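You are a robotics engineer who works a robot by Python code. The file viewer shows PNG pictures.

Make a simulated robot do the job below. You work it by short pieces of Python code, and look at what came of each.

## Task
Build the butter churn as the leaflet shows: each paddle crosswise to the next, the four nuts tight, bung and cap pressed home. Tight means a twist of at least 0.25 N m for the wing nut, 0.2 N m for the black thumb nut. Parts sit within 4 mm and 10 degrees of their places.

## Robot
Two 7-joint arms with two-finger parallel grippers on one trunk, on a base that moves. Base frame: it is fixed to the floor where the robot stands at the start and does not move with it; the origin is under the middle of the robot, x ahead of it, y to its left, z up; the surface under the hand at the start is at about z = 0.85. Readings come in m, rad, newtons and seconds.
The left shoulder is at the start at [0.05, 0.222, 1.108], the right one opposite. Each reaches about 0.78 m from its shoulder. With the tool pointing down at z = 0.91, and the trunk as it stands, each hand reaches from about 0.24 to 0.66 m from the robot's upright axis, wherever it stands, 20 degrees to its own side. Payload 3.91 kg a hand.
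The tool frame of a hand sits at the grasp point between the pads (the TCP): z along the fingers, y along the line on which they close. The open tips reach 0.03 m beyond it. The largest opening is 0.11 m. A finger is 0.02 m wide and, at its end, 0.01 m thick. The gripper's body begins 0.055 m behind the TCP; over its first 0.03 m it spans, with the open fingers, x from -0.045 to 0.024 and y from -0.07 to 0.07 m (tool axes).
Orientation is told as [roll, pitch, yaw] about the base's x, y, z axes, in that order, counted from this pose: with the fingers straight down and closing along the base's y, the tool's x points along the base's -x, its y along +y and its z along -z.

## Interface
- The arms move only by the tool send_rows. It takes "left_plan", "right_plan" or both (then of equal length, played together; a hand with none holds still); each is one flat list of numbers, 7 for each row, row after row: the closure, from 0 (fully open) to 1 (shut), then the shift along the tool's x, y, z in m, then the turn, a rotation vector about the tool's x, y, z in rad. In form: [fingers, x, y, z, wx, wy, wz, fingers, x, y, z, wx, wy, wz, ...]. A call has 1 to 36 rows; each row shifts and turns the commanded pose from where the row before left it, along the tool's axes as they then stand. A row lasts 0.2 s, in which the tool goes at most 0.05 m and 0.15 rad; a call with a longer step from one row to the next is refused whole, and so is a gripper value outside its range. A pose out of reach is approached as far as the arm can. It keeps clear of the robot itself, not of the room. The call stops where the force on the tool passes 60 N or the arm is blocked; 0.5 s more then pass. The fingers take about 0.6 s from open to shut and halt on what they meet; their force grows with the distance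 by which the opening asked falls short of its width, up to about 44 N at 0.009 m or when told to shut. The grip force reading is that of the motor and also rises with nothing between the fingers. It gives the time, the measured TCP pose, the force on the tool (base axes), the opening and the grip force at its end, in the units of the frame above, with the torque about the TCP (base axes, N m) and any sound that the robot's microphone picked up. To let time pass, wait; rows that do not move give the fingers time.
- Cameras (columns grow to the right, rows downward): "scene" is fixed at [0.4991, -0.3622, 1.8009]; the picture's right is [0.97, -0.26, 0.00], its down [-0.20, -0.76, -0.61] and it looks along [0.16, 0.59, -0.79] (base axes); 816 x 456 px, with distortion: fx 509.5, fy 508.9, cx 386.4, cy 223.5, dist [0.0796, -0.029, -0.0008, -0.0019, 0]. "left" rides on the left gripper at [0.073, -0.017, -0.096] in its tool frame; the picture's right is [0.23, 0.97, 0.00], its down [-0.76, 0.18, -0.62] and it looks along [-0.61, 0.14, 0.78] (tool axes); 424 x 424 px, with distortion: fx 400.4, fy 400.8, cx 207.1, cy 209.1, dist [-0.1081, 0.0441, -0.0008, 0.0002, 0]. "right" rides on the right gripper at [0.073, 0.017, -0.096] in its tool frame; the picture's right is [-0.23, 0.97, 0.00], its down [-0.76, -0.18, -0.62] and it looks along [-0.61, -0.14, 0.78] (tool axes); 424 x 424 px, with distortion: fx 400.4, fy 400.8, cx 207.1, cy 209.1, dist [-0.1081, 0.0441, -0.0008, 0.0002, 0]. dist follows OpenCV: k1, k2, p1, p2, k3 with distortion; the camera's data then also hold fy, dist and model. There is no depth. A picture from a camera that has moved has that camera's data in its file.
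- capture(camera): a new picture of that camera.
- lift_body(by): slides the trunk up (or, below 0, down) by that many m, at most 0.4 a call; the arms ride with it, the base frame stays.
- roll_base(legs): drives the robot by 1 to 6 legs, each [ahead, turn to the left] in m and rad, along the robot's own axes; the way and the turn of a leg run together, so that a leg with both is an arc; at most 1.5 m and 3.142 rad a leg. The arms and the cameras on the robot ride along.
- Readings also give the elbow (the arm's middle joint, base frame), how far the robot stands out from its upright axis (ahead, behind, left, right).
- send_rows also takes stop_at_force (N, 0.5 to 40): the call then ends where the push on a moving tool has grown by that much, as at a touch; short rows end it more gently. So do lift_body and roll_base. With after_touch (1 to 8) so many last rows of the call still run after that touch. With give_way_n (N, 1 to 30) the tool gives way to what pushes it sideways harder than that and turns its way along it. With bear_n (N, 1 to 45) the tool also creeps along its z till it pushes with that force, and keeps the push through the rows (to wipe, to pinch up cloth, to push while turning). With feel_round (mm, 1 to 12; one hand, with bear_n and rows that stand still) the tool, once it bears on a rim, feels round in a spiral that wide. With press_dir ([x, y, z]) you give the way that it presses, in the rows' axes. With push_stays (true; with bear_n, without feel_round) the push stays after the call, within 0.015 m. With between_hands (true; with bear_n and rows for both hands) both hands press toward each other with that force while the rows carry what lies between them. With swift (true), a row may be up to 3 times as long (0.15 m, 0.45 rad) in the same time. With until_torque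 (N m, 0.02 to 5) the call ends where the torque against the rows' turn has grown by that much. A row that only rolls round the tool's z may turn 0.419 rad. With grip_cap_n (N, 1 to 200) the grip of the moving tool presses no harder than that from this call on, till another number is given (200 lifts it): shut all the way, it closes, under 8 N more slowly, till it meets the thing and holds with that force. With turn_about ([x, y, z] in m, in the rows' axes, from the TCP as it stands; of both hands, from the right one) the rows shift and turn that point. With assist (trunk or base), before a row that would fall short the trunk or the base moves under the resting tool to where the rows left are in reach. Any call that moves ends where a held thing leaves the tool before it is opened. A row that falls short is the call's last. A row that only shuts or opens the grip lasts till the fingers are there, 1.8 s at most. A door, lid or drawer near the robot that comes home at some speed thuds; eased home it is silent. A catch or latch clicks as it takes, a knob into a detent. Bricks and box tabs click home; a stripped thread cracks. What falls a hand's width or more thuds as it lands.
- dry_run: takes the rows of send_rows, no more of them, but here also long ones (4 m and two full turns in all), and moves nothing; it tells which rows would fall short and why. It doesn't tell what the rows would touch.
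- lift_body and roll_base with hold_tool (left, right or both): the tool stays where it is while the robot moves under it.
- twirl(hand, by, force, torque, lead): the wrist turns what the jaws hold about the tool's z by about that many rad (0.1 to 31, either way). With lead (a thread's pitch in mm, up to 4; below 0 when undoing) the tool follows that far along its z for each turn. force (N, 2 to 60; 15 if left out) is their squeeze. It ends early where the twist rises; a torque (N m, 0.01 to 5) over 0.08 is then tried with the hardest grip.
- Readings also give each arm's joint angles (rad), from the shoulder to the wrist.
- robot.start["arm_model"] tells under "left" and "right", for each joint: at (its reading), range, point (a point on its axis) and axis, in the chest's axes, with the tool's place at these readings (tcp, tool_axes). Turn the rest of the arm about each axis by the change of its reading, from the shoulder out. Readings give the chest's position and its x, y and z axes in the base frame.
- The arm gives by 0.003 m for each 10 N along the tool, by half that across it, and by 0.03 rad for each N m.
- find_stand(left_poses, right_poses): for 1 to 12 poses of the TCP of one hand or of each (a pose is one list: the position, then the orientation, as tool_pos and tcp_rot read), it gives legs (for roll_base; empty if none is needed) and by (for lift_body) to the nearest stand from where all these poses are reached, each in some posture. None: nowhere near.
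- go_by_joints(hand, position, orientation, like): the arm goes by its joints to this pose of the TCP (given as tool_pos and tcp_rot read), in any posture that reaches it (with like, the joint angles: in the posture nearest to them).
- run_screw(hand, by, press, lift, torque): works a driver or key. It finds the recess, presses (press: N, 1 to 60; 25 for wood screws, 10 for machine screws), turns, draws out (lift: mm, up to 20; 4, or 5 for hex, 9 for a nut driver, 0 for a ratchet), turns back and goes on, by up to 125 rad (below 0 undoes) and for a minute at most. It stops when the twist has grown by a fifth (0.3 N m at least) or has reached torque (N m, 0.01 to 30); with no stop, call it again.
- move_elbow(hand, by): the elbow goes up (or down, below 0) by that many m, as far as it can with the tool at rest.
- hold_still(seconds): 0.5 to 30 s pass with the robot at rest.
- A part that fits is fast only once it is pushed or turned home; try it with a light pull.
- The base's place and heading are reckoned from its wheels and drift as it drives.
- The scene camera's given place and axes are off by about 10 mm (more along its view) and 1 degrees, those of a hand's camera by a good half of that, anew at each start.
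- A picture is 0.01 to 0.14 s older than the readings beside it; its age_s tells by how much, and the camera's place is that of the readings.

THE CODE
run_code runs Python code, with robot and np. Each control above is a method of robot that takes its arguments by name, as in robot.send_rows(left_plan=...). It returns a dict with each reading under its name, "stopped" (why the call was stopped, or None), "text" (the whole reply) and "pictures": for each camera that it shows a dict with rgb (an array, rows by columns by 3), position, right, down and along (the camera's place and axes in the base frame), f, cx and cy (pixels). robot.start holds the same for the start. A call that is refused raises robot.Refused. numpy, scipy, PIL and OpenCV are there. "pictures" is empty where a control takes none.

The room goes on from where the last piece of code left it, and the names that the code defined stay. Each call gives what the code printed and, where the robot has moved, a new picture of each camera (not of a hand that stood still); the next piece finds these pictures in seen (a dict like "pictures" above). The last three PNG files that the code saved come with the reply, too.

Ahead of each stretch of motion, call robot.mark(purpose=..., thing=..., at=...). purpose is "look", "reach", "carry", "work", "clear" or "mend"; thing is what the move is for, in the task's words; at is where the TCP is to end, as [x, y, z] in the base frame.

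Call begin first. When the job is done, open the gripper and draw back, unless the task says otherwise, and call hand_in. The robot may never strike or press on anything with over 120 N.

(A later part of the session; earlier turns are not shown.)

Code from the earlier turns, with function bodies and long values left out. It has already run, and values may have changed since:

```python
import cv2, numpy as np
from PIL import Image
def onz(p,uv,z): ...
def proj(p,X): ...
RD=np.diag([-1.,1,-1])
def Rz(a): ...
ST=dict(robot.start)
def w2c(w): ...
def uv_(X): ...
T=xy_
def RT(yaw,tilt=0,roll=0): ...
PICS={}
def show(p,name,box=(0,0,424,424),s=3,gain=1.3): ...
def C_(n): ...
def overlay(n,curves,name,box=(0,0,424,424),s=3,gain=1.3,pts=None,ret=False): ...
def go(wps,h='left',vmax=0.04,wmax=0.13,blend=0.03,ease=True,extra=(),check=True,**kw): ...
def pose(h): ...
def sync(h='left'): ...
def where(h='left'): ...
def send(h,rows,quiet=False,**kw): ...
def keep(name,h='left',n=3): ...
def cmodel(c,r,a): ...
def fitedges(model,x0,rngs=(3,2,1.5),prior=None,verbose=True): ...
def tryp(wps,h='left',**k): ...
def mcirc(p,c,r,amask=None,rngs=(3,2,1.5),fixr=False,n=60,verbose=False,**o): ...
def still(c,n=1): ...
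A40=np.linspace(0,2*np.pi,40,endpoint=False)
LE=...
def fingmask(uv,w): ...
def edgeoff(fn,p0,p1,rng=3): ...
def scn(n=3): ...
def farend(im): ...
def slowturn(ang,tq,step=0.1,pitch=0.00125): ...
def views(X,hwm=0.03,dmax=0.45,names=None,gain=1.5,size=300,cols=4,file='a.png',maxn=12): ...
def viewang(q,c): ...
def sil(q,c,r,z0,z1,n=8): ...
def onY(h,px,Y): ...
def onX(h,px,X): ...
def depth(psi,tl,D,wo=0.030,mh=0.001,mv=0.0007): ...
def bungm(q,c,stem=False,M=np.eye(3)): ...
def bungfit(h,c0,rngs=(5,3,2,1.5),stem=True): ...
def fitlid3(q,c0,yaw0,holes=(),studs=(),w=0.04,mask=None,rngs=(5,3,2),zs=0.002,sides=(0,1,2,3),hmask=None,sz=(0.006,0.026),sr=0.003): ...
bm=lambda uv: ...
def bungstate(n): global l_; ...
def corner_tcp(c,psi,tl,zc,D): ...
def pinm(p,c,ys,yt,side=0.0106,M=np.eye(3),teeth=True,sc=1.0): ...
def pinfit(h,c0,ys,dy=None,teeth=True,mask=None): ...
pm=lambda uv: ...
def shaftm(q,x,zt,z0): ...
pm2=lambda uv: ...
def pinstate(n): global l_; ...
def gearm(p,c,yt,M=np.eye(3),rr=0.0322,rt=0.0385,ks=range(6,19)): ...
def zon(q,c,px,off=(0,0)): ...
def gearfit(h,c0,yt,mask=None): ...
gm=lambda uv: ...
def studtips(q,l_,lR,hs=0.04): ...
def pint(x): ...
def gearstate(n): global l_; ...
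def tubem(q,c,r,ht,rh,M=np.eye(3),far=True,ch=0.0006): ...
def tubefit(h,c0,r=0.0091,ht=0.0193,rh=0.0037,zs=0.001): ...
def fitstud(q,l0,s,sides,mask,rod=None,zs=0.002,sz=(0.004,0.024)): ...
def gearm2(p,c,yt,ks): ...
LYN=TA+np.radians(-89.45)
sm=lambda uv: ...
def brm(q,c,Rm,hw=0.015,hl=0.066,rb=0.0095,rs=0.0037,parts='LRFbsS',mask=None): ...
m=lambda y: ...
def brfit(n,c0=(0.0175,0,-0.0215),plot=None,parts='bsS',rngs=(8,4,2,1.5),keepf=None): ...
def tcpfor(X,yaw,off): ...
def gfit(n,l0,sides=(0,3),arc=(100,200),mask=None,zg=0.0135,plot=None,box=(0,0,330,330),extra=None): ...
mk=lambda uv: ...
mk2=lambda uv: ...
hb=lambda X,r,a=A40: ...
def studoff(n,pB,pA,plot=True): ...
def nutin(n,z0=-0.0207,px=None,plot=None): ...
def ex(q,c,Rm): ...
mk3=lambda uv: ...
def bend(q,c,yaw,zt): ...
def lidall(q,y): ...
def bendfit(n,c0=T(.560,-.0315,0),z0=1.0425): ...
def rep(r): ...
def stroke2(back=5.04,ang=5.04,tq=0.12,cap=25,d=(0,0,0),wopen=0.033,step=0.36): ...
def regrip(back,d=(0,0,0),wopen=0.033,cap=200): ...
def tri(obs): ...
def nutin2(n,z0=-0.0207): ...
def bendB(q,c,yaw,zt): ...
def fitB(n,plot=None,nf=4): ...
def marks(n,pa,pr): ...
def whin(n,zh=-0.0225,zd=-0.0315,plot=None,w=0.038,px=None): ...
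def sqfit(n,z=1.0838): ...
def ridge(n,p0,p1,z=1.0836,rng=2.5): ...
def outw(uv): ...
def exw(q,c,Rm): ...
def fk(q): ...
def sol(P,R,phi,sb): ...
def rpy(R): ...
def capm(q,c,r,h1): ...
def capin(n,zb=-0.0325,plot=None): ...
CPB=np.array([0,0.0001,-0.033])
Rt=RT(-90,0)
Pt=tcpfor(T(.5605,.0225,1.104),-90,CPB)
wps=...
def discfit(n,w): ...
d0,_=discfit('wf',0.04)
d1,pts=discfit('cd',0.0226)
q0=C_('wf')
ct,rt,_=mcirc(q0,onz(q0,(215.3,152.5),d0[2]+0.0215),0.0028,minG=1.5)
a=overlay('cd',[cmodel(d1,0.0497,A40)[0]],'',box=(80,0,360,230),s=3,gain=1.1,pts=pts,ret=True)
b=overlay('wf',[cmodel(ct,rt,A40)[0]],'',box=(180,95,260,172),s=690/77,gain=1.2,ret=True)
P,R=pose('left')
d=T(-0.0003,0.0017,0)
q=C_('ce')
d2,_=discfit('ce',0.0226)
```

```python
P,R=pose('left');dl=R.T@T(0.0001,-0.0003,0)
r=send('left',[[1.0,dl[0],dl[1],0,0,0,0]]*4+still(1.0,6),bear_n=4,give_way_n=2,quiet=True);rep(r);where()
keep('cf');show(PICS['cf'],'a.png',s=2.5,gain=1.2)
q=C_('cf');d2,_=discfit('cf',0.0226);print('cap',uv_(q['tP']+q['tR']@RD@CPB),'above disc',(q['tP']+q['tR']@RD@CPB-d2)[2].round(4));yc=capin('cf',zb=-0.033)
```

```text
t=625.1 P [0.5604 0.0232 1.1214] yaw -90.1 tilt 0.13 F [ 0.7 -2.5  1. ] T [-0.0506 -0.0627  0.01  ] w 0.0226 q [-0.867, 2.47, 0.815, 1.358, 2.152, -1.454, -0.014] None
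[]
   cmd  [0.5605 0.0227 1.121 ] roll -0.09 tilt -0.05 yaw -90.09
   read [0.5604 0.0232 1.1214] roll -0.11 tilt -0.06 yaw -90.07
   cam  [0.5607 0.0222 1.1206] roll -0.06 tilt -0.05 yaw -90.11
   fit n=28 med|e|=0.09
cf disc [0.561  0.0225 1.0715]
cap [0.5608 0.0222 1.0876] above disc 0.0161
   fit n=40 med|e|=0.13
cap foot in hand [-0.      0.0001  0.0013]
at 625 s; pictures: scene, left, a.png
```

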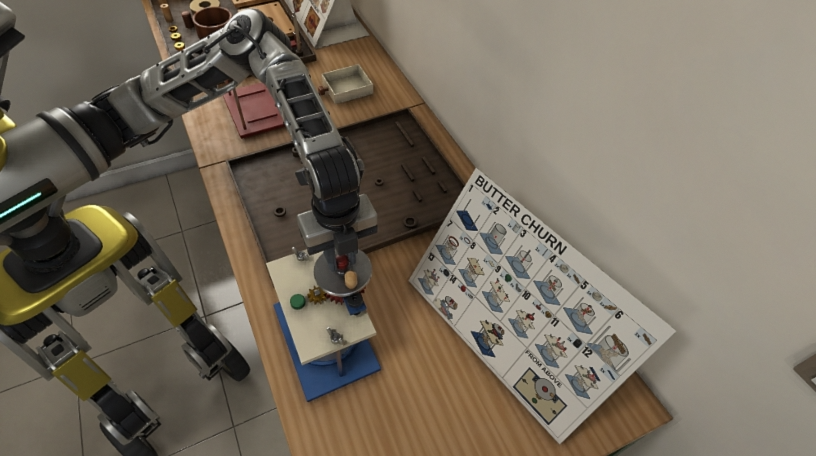

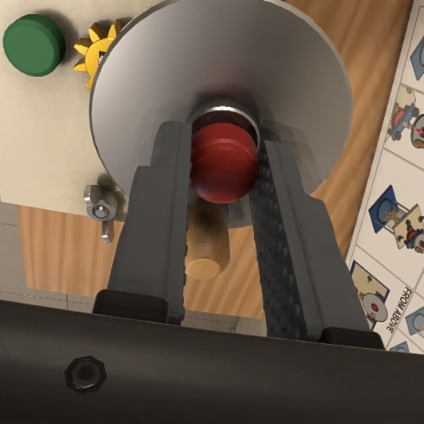

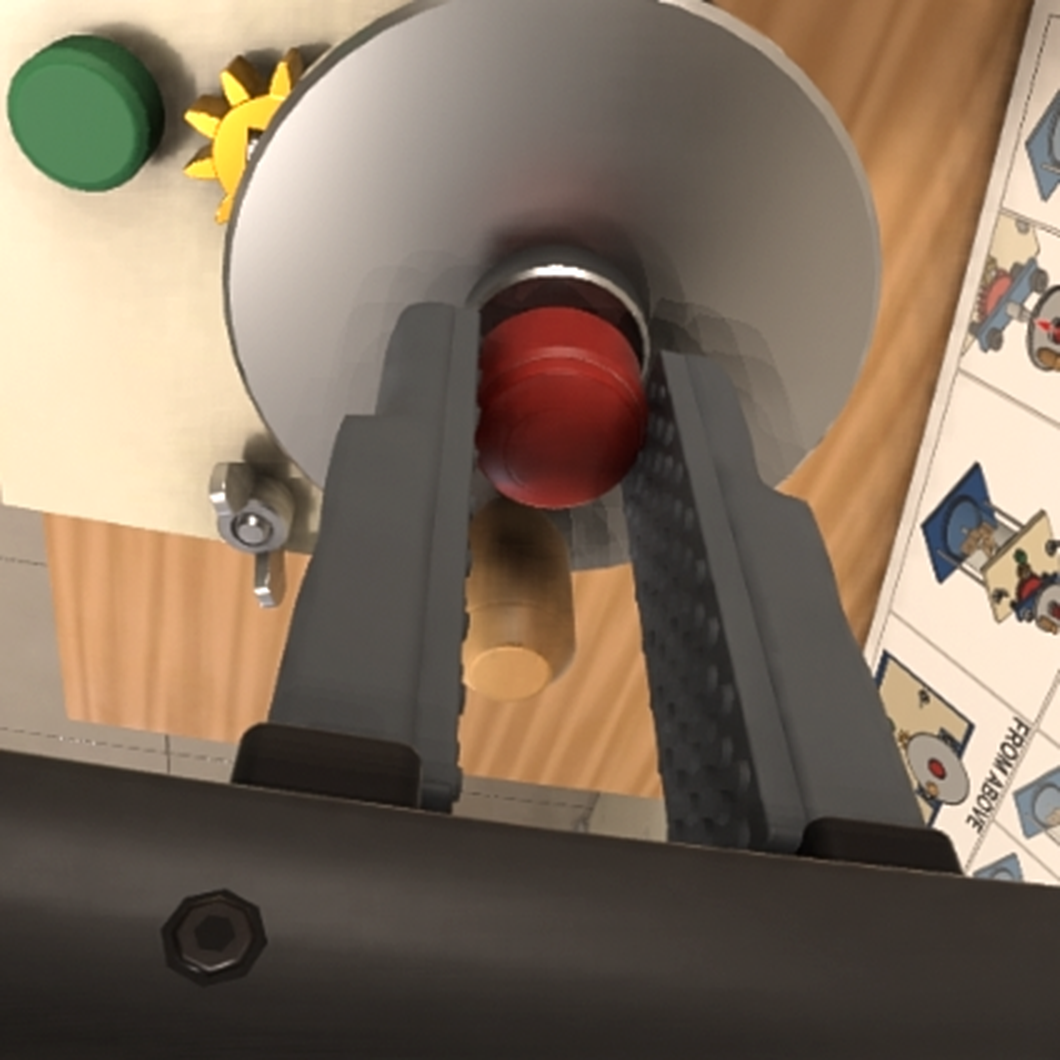

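```python
robot.mark(purpose='work',thing='red cap',at=T(.5605,.0227,1.116).tolist())
r=send('left',still(1.0,10),bear_n=25,quiet=True);rep(r);where()
keep('cg');show(PICS['cg'],'a.png',s=2.5,gain=1.2)
q=C_('cg');d2,_=discfit('cg',0.0226);print('cap',uv_(q['tP']+q['tR']@RD@CPB),'above disc',(q['tP']+q['tR']@RD@CPB-d2)[2].round(4));yc=capin('cg',zb=-0.033)
```

```text
t=627.3 P [0.5603 0.022  1.116 ] yaw -90.1 tilt 0.73 F [ 4.3 -0.8 25.6] T [ 0.0646 -0.1016  0.    ] w 0.0226 q [-0.876, 2.464, 0.81, 1.37, 2.138, -1.428, -0.009] None
['heard: snap']
   cmd  [0.5604 0.0216 1.1156] roll 0.44 tilt 0.65 yaw -90.10
   read [0.5603 0.022  1.116 ] roll 0.46 tilt 0.57 yaw -90.07
   cam  [0.5605 0.0212 1.1153] roll 0.43 tilt 0.72 yaw -90.14
   fit n=30 med|e|=0.10
cg disc [0.5608 0.0216 1.0722]
cap [0.5609 0.0208 1.0823] above disc 0.01
   fit n=40 med|e|=0.14
cap foot in hand [0.     0.0001 0.0013]
at 627 s; pictures: scene, left, a.png
```

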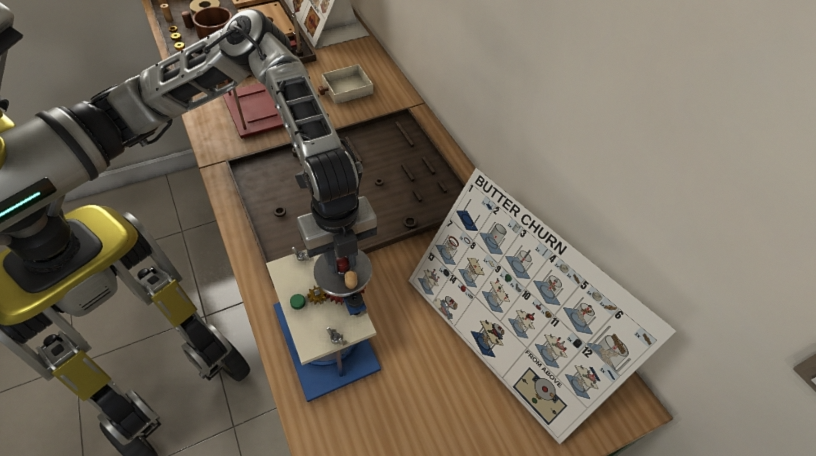

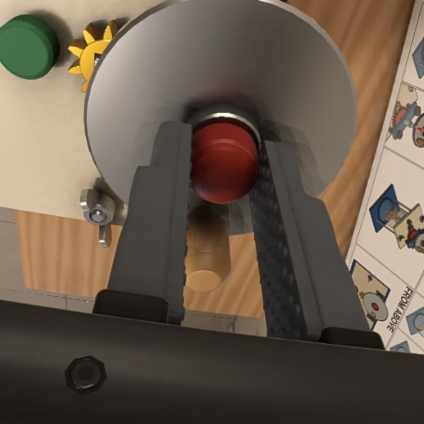

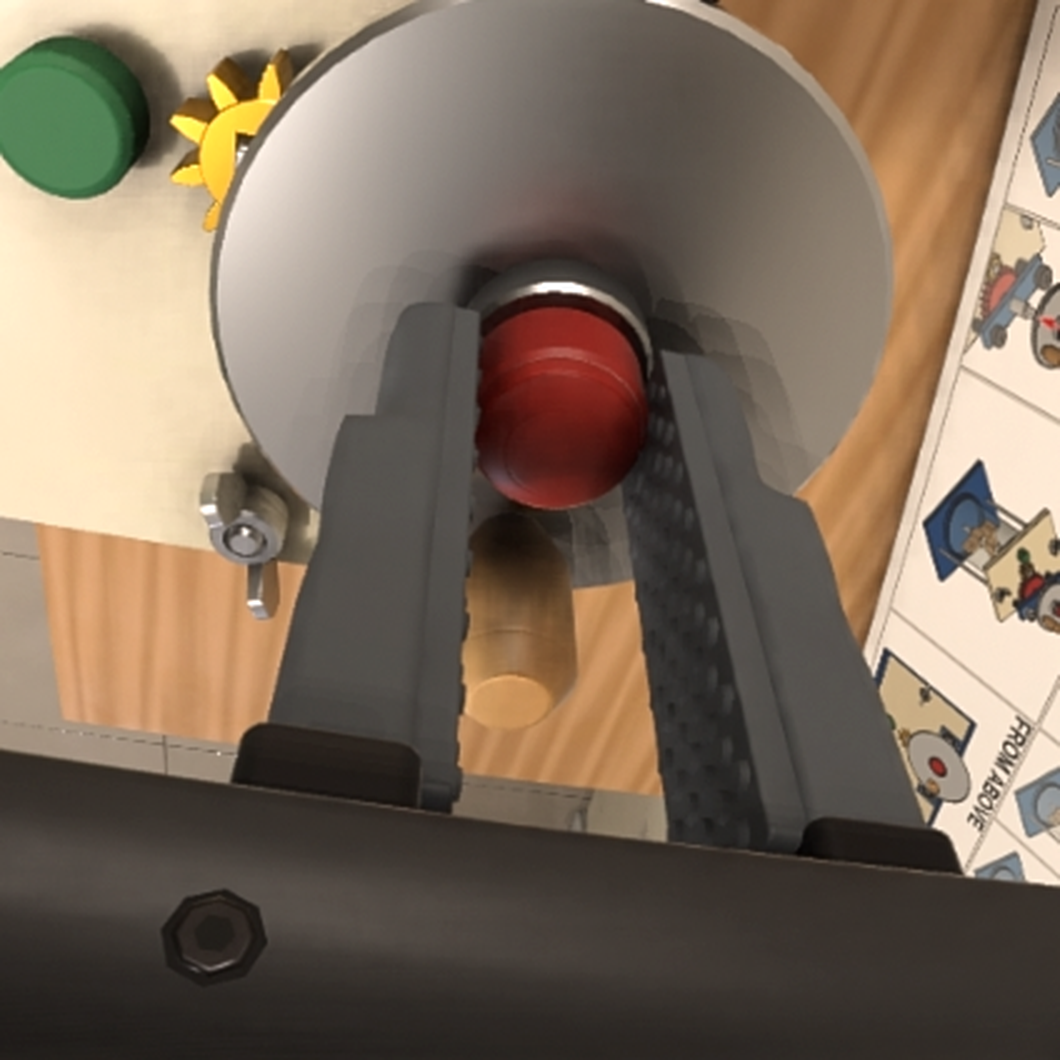

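```python
r=send('left',still(1.0,6),bear_n=1,quiet=True);rep(r)
if abs(r['left_force'][2])<4:
    r=send('left',[[1.0,0,0,-0.001,0,0,0]]*3+still(1.0,3),quiet=True);rep(r)
    keep('ch');show(PICS['ch'],'a.png',s=2.5,gain=1.2)
    q=C_('ch');d2,_=discfit('ch',0.0226);print('cap',uv_(q['tP']+q['tR']@RD@CPB),'above disc',(q['tP']+q['tR']@RD@CPB-d2)[2].round(4));yc=capin('ch',zb=-0.033)
```

```text
t=628.7 P [0.5604 0.0218 1.116 ] yaw -90.2 tilt 0.26 F [ 1.2 -3.8  2.2] T [-0.1901 -0.1111 -0.02  ] w 0.0226 q [-0.871, 2.466, 0.81, 1.37, 2.145, -1.435, -0.01] None
[]
t=630.0 P [0.5604 0.022  1.1161] yaw -90.3 tilt 0.37 F [ 0.7 -3.3 -2.6] T [-0.0854 -0.0267  0.01  ] w 0.0226 q [-0.867, 2.463, 0.808, 1.377, 2.142, -1.431, -0.007] None
[]
   fit n=30 med|e|=0.12
ch disc [0.561  0.0222 1.0719]
cap [0.5611 0.0215 1.0819] above disc 0.01
   fit n=40 med|e|=0.09
cap foot in hand [0.     0.0001 0.0013]
at 630 s; pictures: scene, a.png
```

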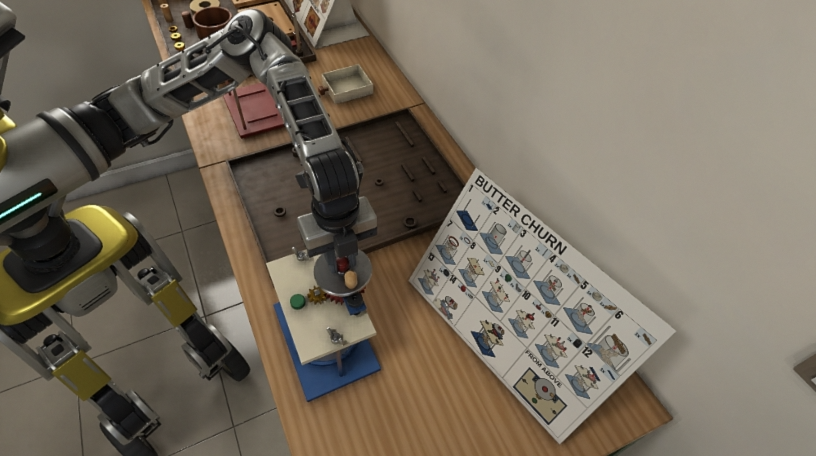

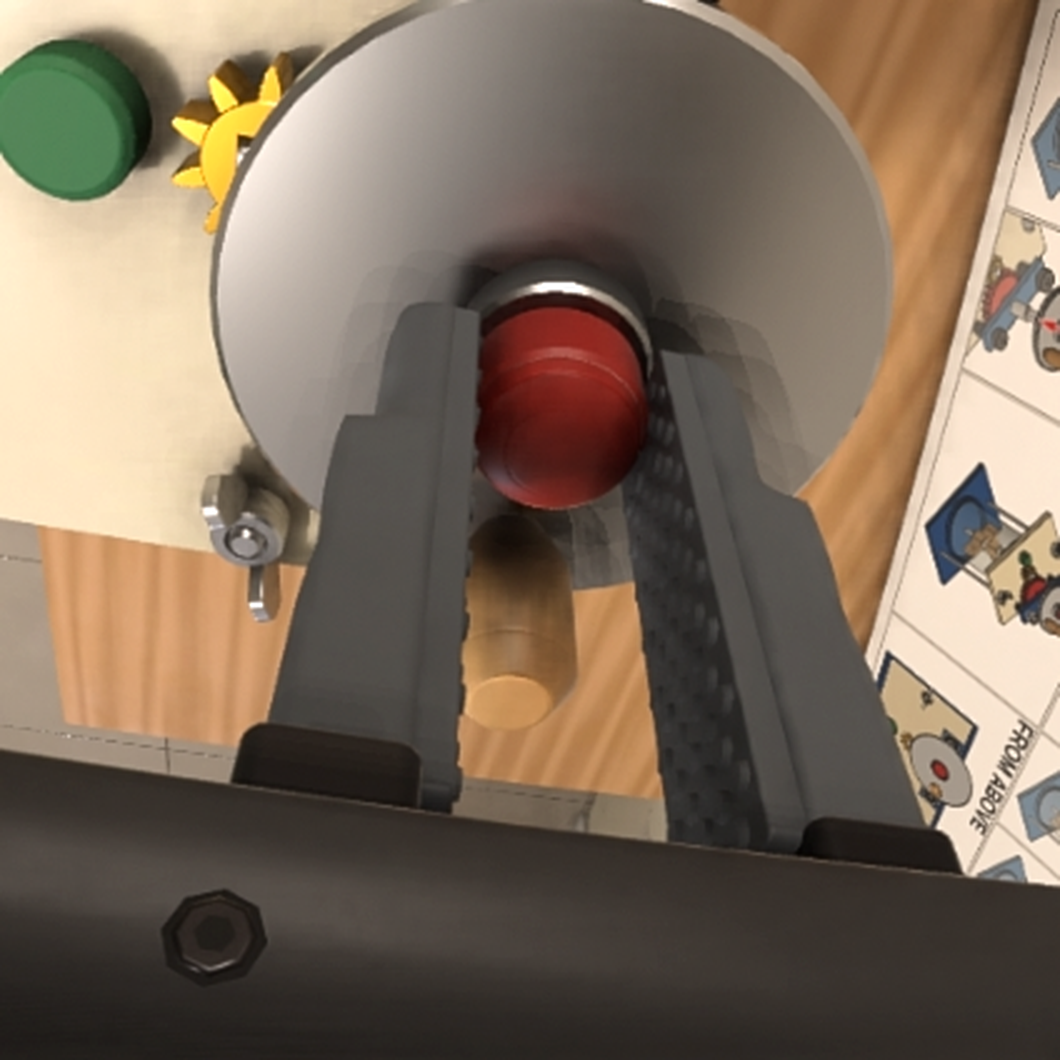

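```python
sync();P,R=pose('left');c=w2c(0.04)
Pe=T(.585,.16,1.19)
wps=[(P+[0,0,.035],R,c),(Pe,RT(-97,0),w2c(0.07))]
if tryp(wps,blend=0.015):
    robot.mark(purpose='clear',thing='red cap',at=Pe.tolist())
    send('left',still(c,1))
    go(wps,blend=0.015)
    keep('fin');show(PICS['fin'],'a.png',s=2.5,gain=1.15)
    sp3=robot.capture(camera='scene')['pictures']['scene'];show(sp3,'b.png',box=(250,220,410,410),s=6,gain=1.2)
```

```text
6 every row is in reach
t=631.0 left F [ 0.   0.2 -0.7] T [-0.04  0.01 -0.04] w 0.0397 gf 0.0 elb [0.54 0.31 1.34] q [-0.867, 2.463, 0.808, 1.377, 2.142, -1.433, -0.009] chest z 1.1882 stopped: None
t=632.6 left F [-0.4 -0.1  0.2] T [-0.02  0.03 -0.02] w 0.0696 gf 0.0 elb [0.56 0.44 1.33] q [-0.457, 2.1, 0.74, 1.648, 2.065, -1.738, -0.143] chest z 1.1882 stopped: None
   cmd  [0.585 0.16  1.19 ] roll 0.00 tilt -0.00 yaw -97.00
   read [0.5875 0.1591 1.1924] roll -0.34 tilt -0.34 yaw -96.49
   cam  [0.5874 0.1592 1.1923] roll -0.20 tilt -0.28 yaw -96.60
at 633 s; pictures: scene, left, a.png, b.png
```

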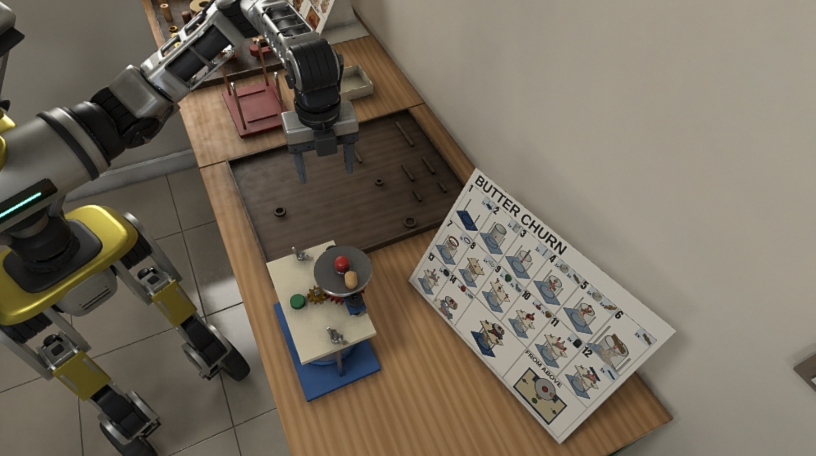

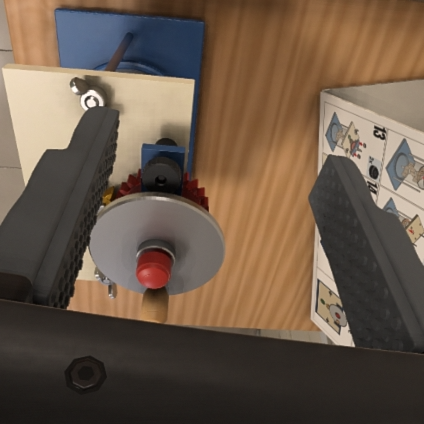

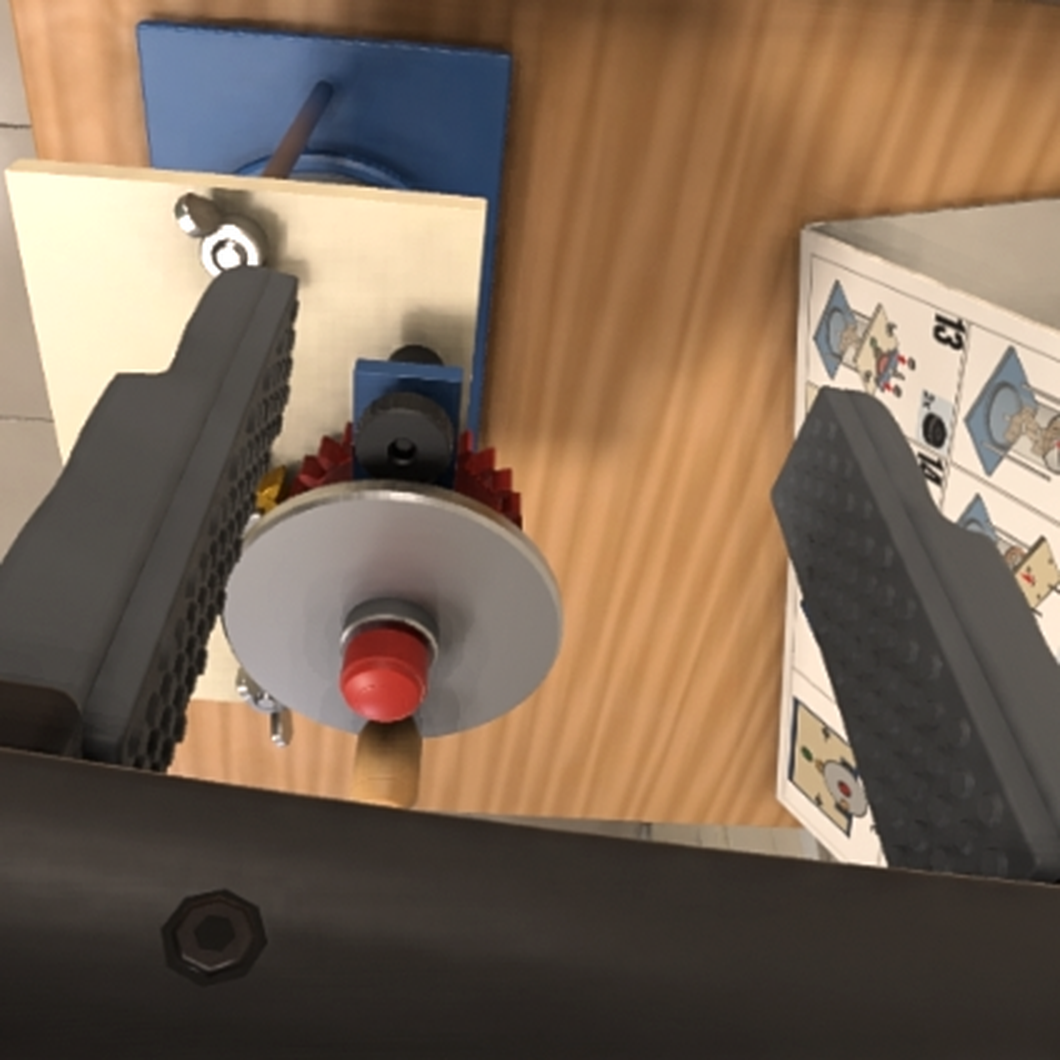

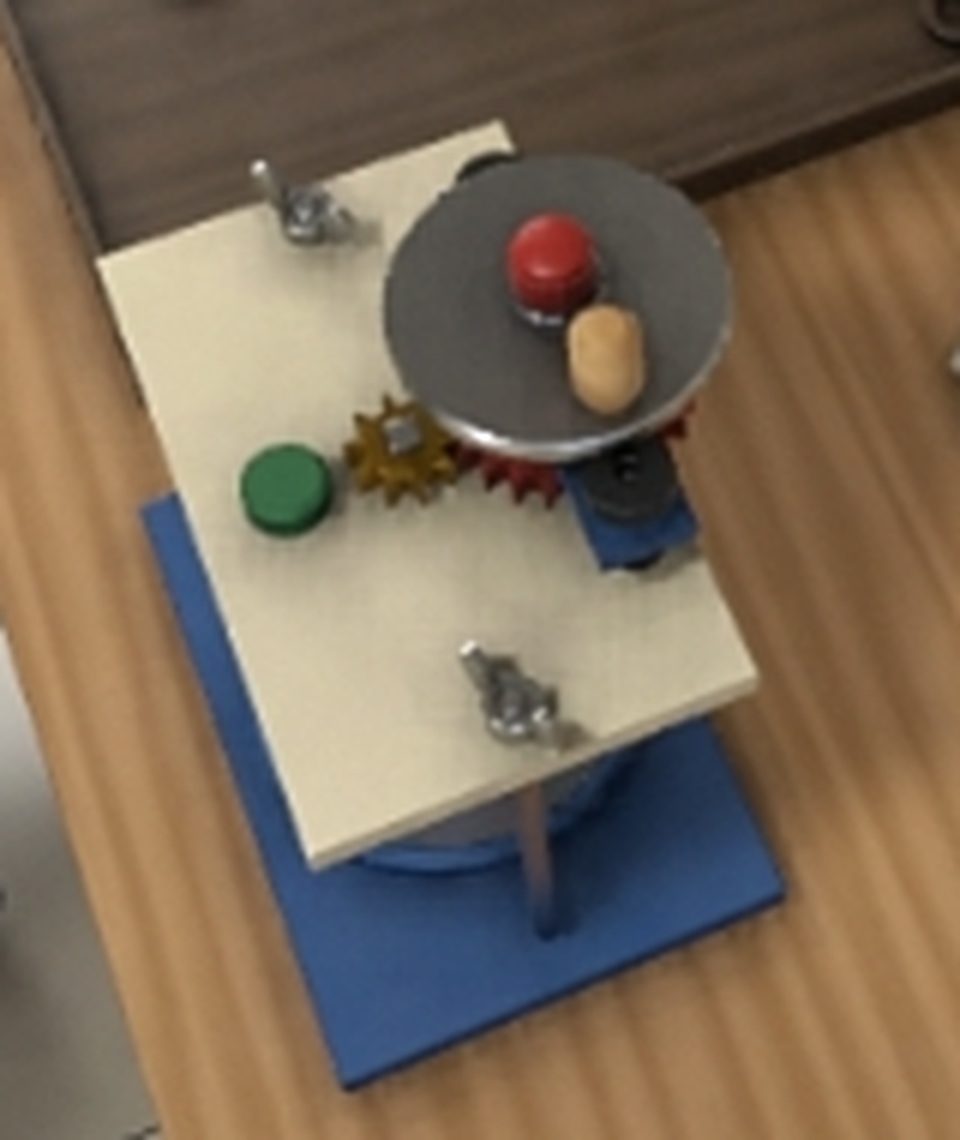

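```python
q=C_('fin');a=np.linspace(0,2*np.pi,90,endpoint=False);c0=T(.5608,.022,1.0725)
uv=proj(q,cmodel(c0,0.0497,a)[0]);k=(uv[:,0]>97)&(uv[:,1]>225)&~((uv[:,0]>138)&(uv[:,0]<172));a=a[k]
y,pts=fitedges(lambda y:[(q,*cmodel(y,0.0497,a),dict(minG=2))],c0,rngs=(6,3,2,1.5));print('disc',uv_(y))
cur=[cmodel(y,0.0497,A40)[0],cmodel(y+[0,0,0.0105],0.012,A40)[0],cmodel(y+[0,0,0.0255],0.0104,A40)[0],cmodel(y+T(-.0005,.053,-0.0165),0.013,A40)[0]]+[LE[i][0]@Rz(LYN).T+y+T(-.051,-.0005,-0.058) for i in(1,2)]
overlay('fin',cur,'a.png',box=(0,40,260,330),s=4,gain=1.2)
r=robot.capture(camera='scene');print(ST['left_grip_width'],ST['right_grip_width'],uv_(ST['right_tool_pos']))
show(r['pictures']['scene'],'b.png',box=(210,90,500,290),s=4,gain=1.5)
```

```text
fit n=38 med|e|=0.08
disc [0.5604 0.0242 1.0726]
0.0696 0.1098 [0.01   0.0433 1.1994]
at 633 s; pictures: a.png, b.png
```

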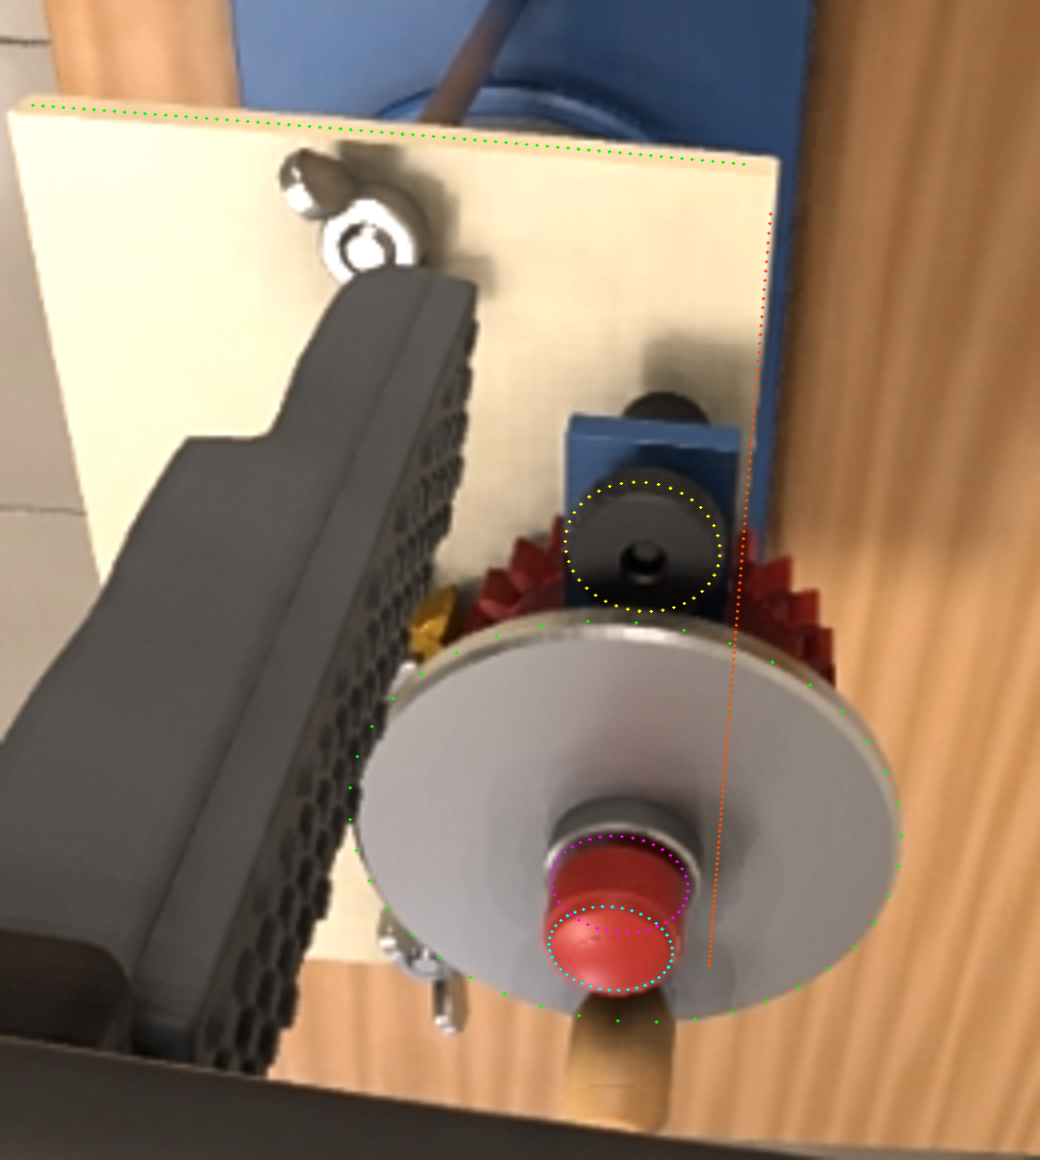

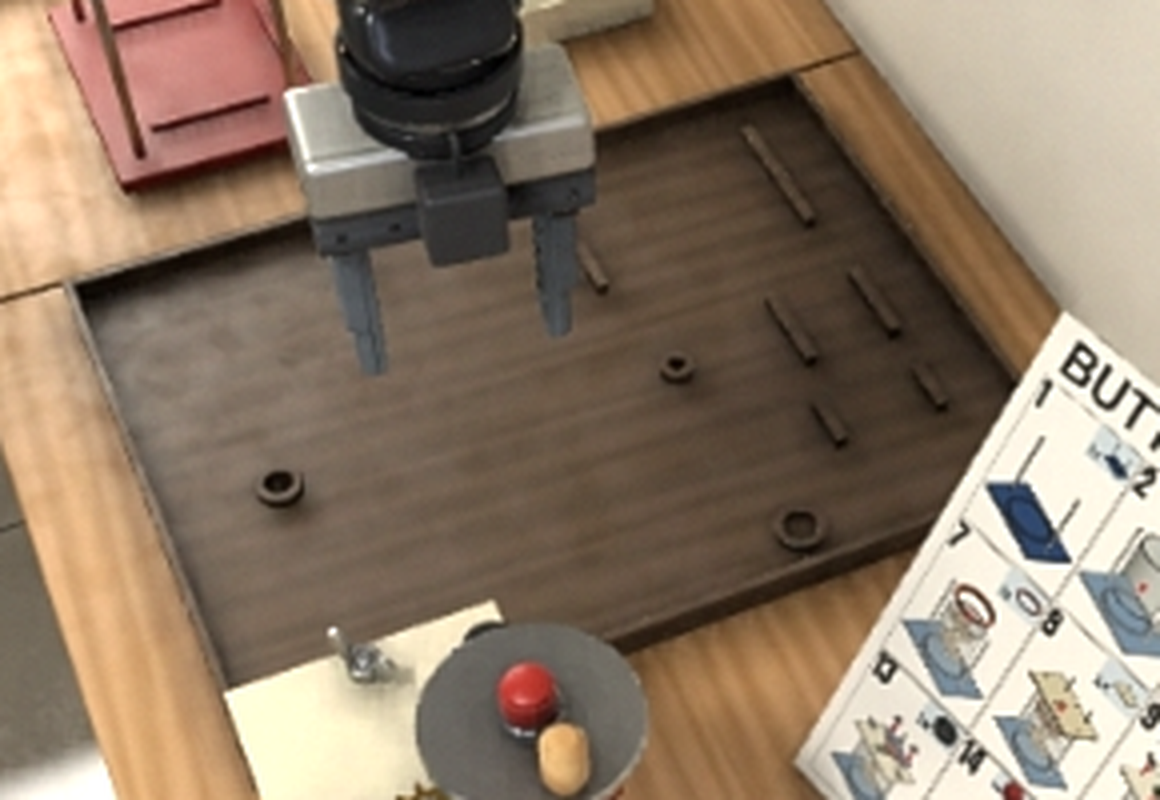

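Request:
hand_in()

```text
Handed in.
```

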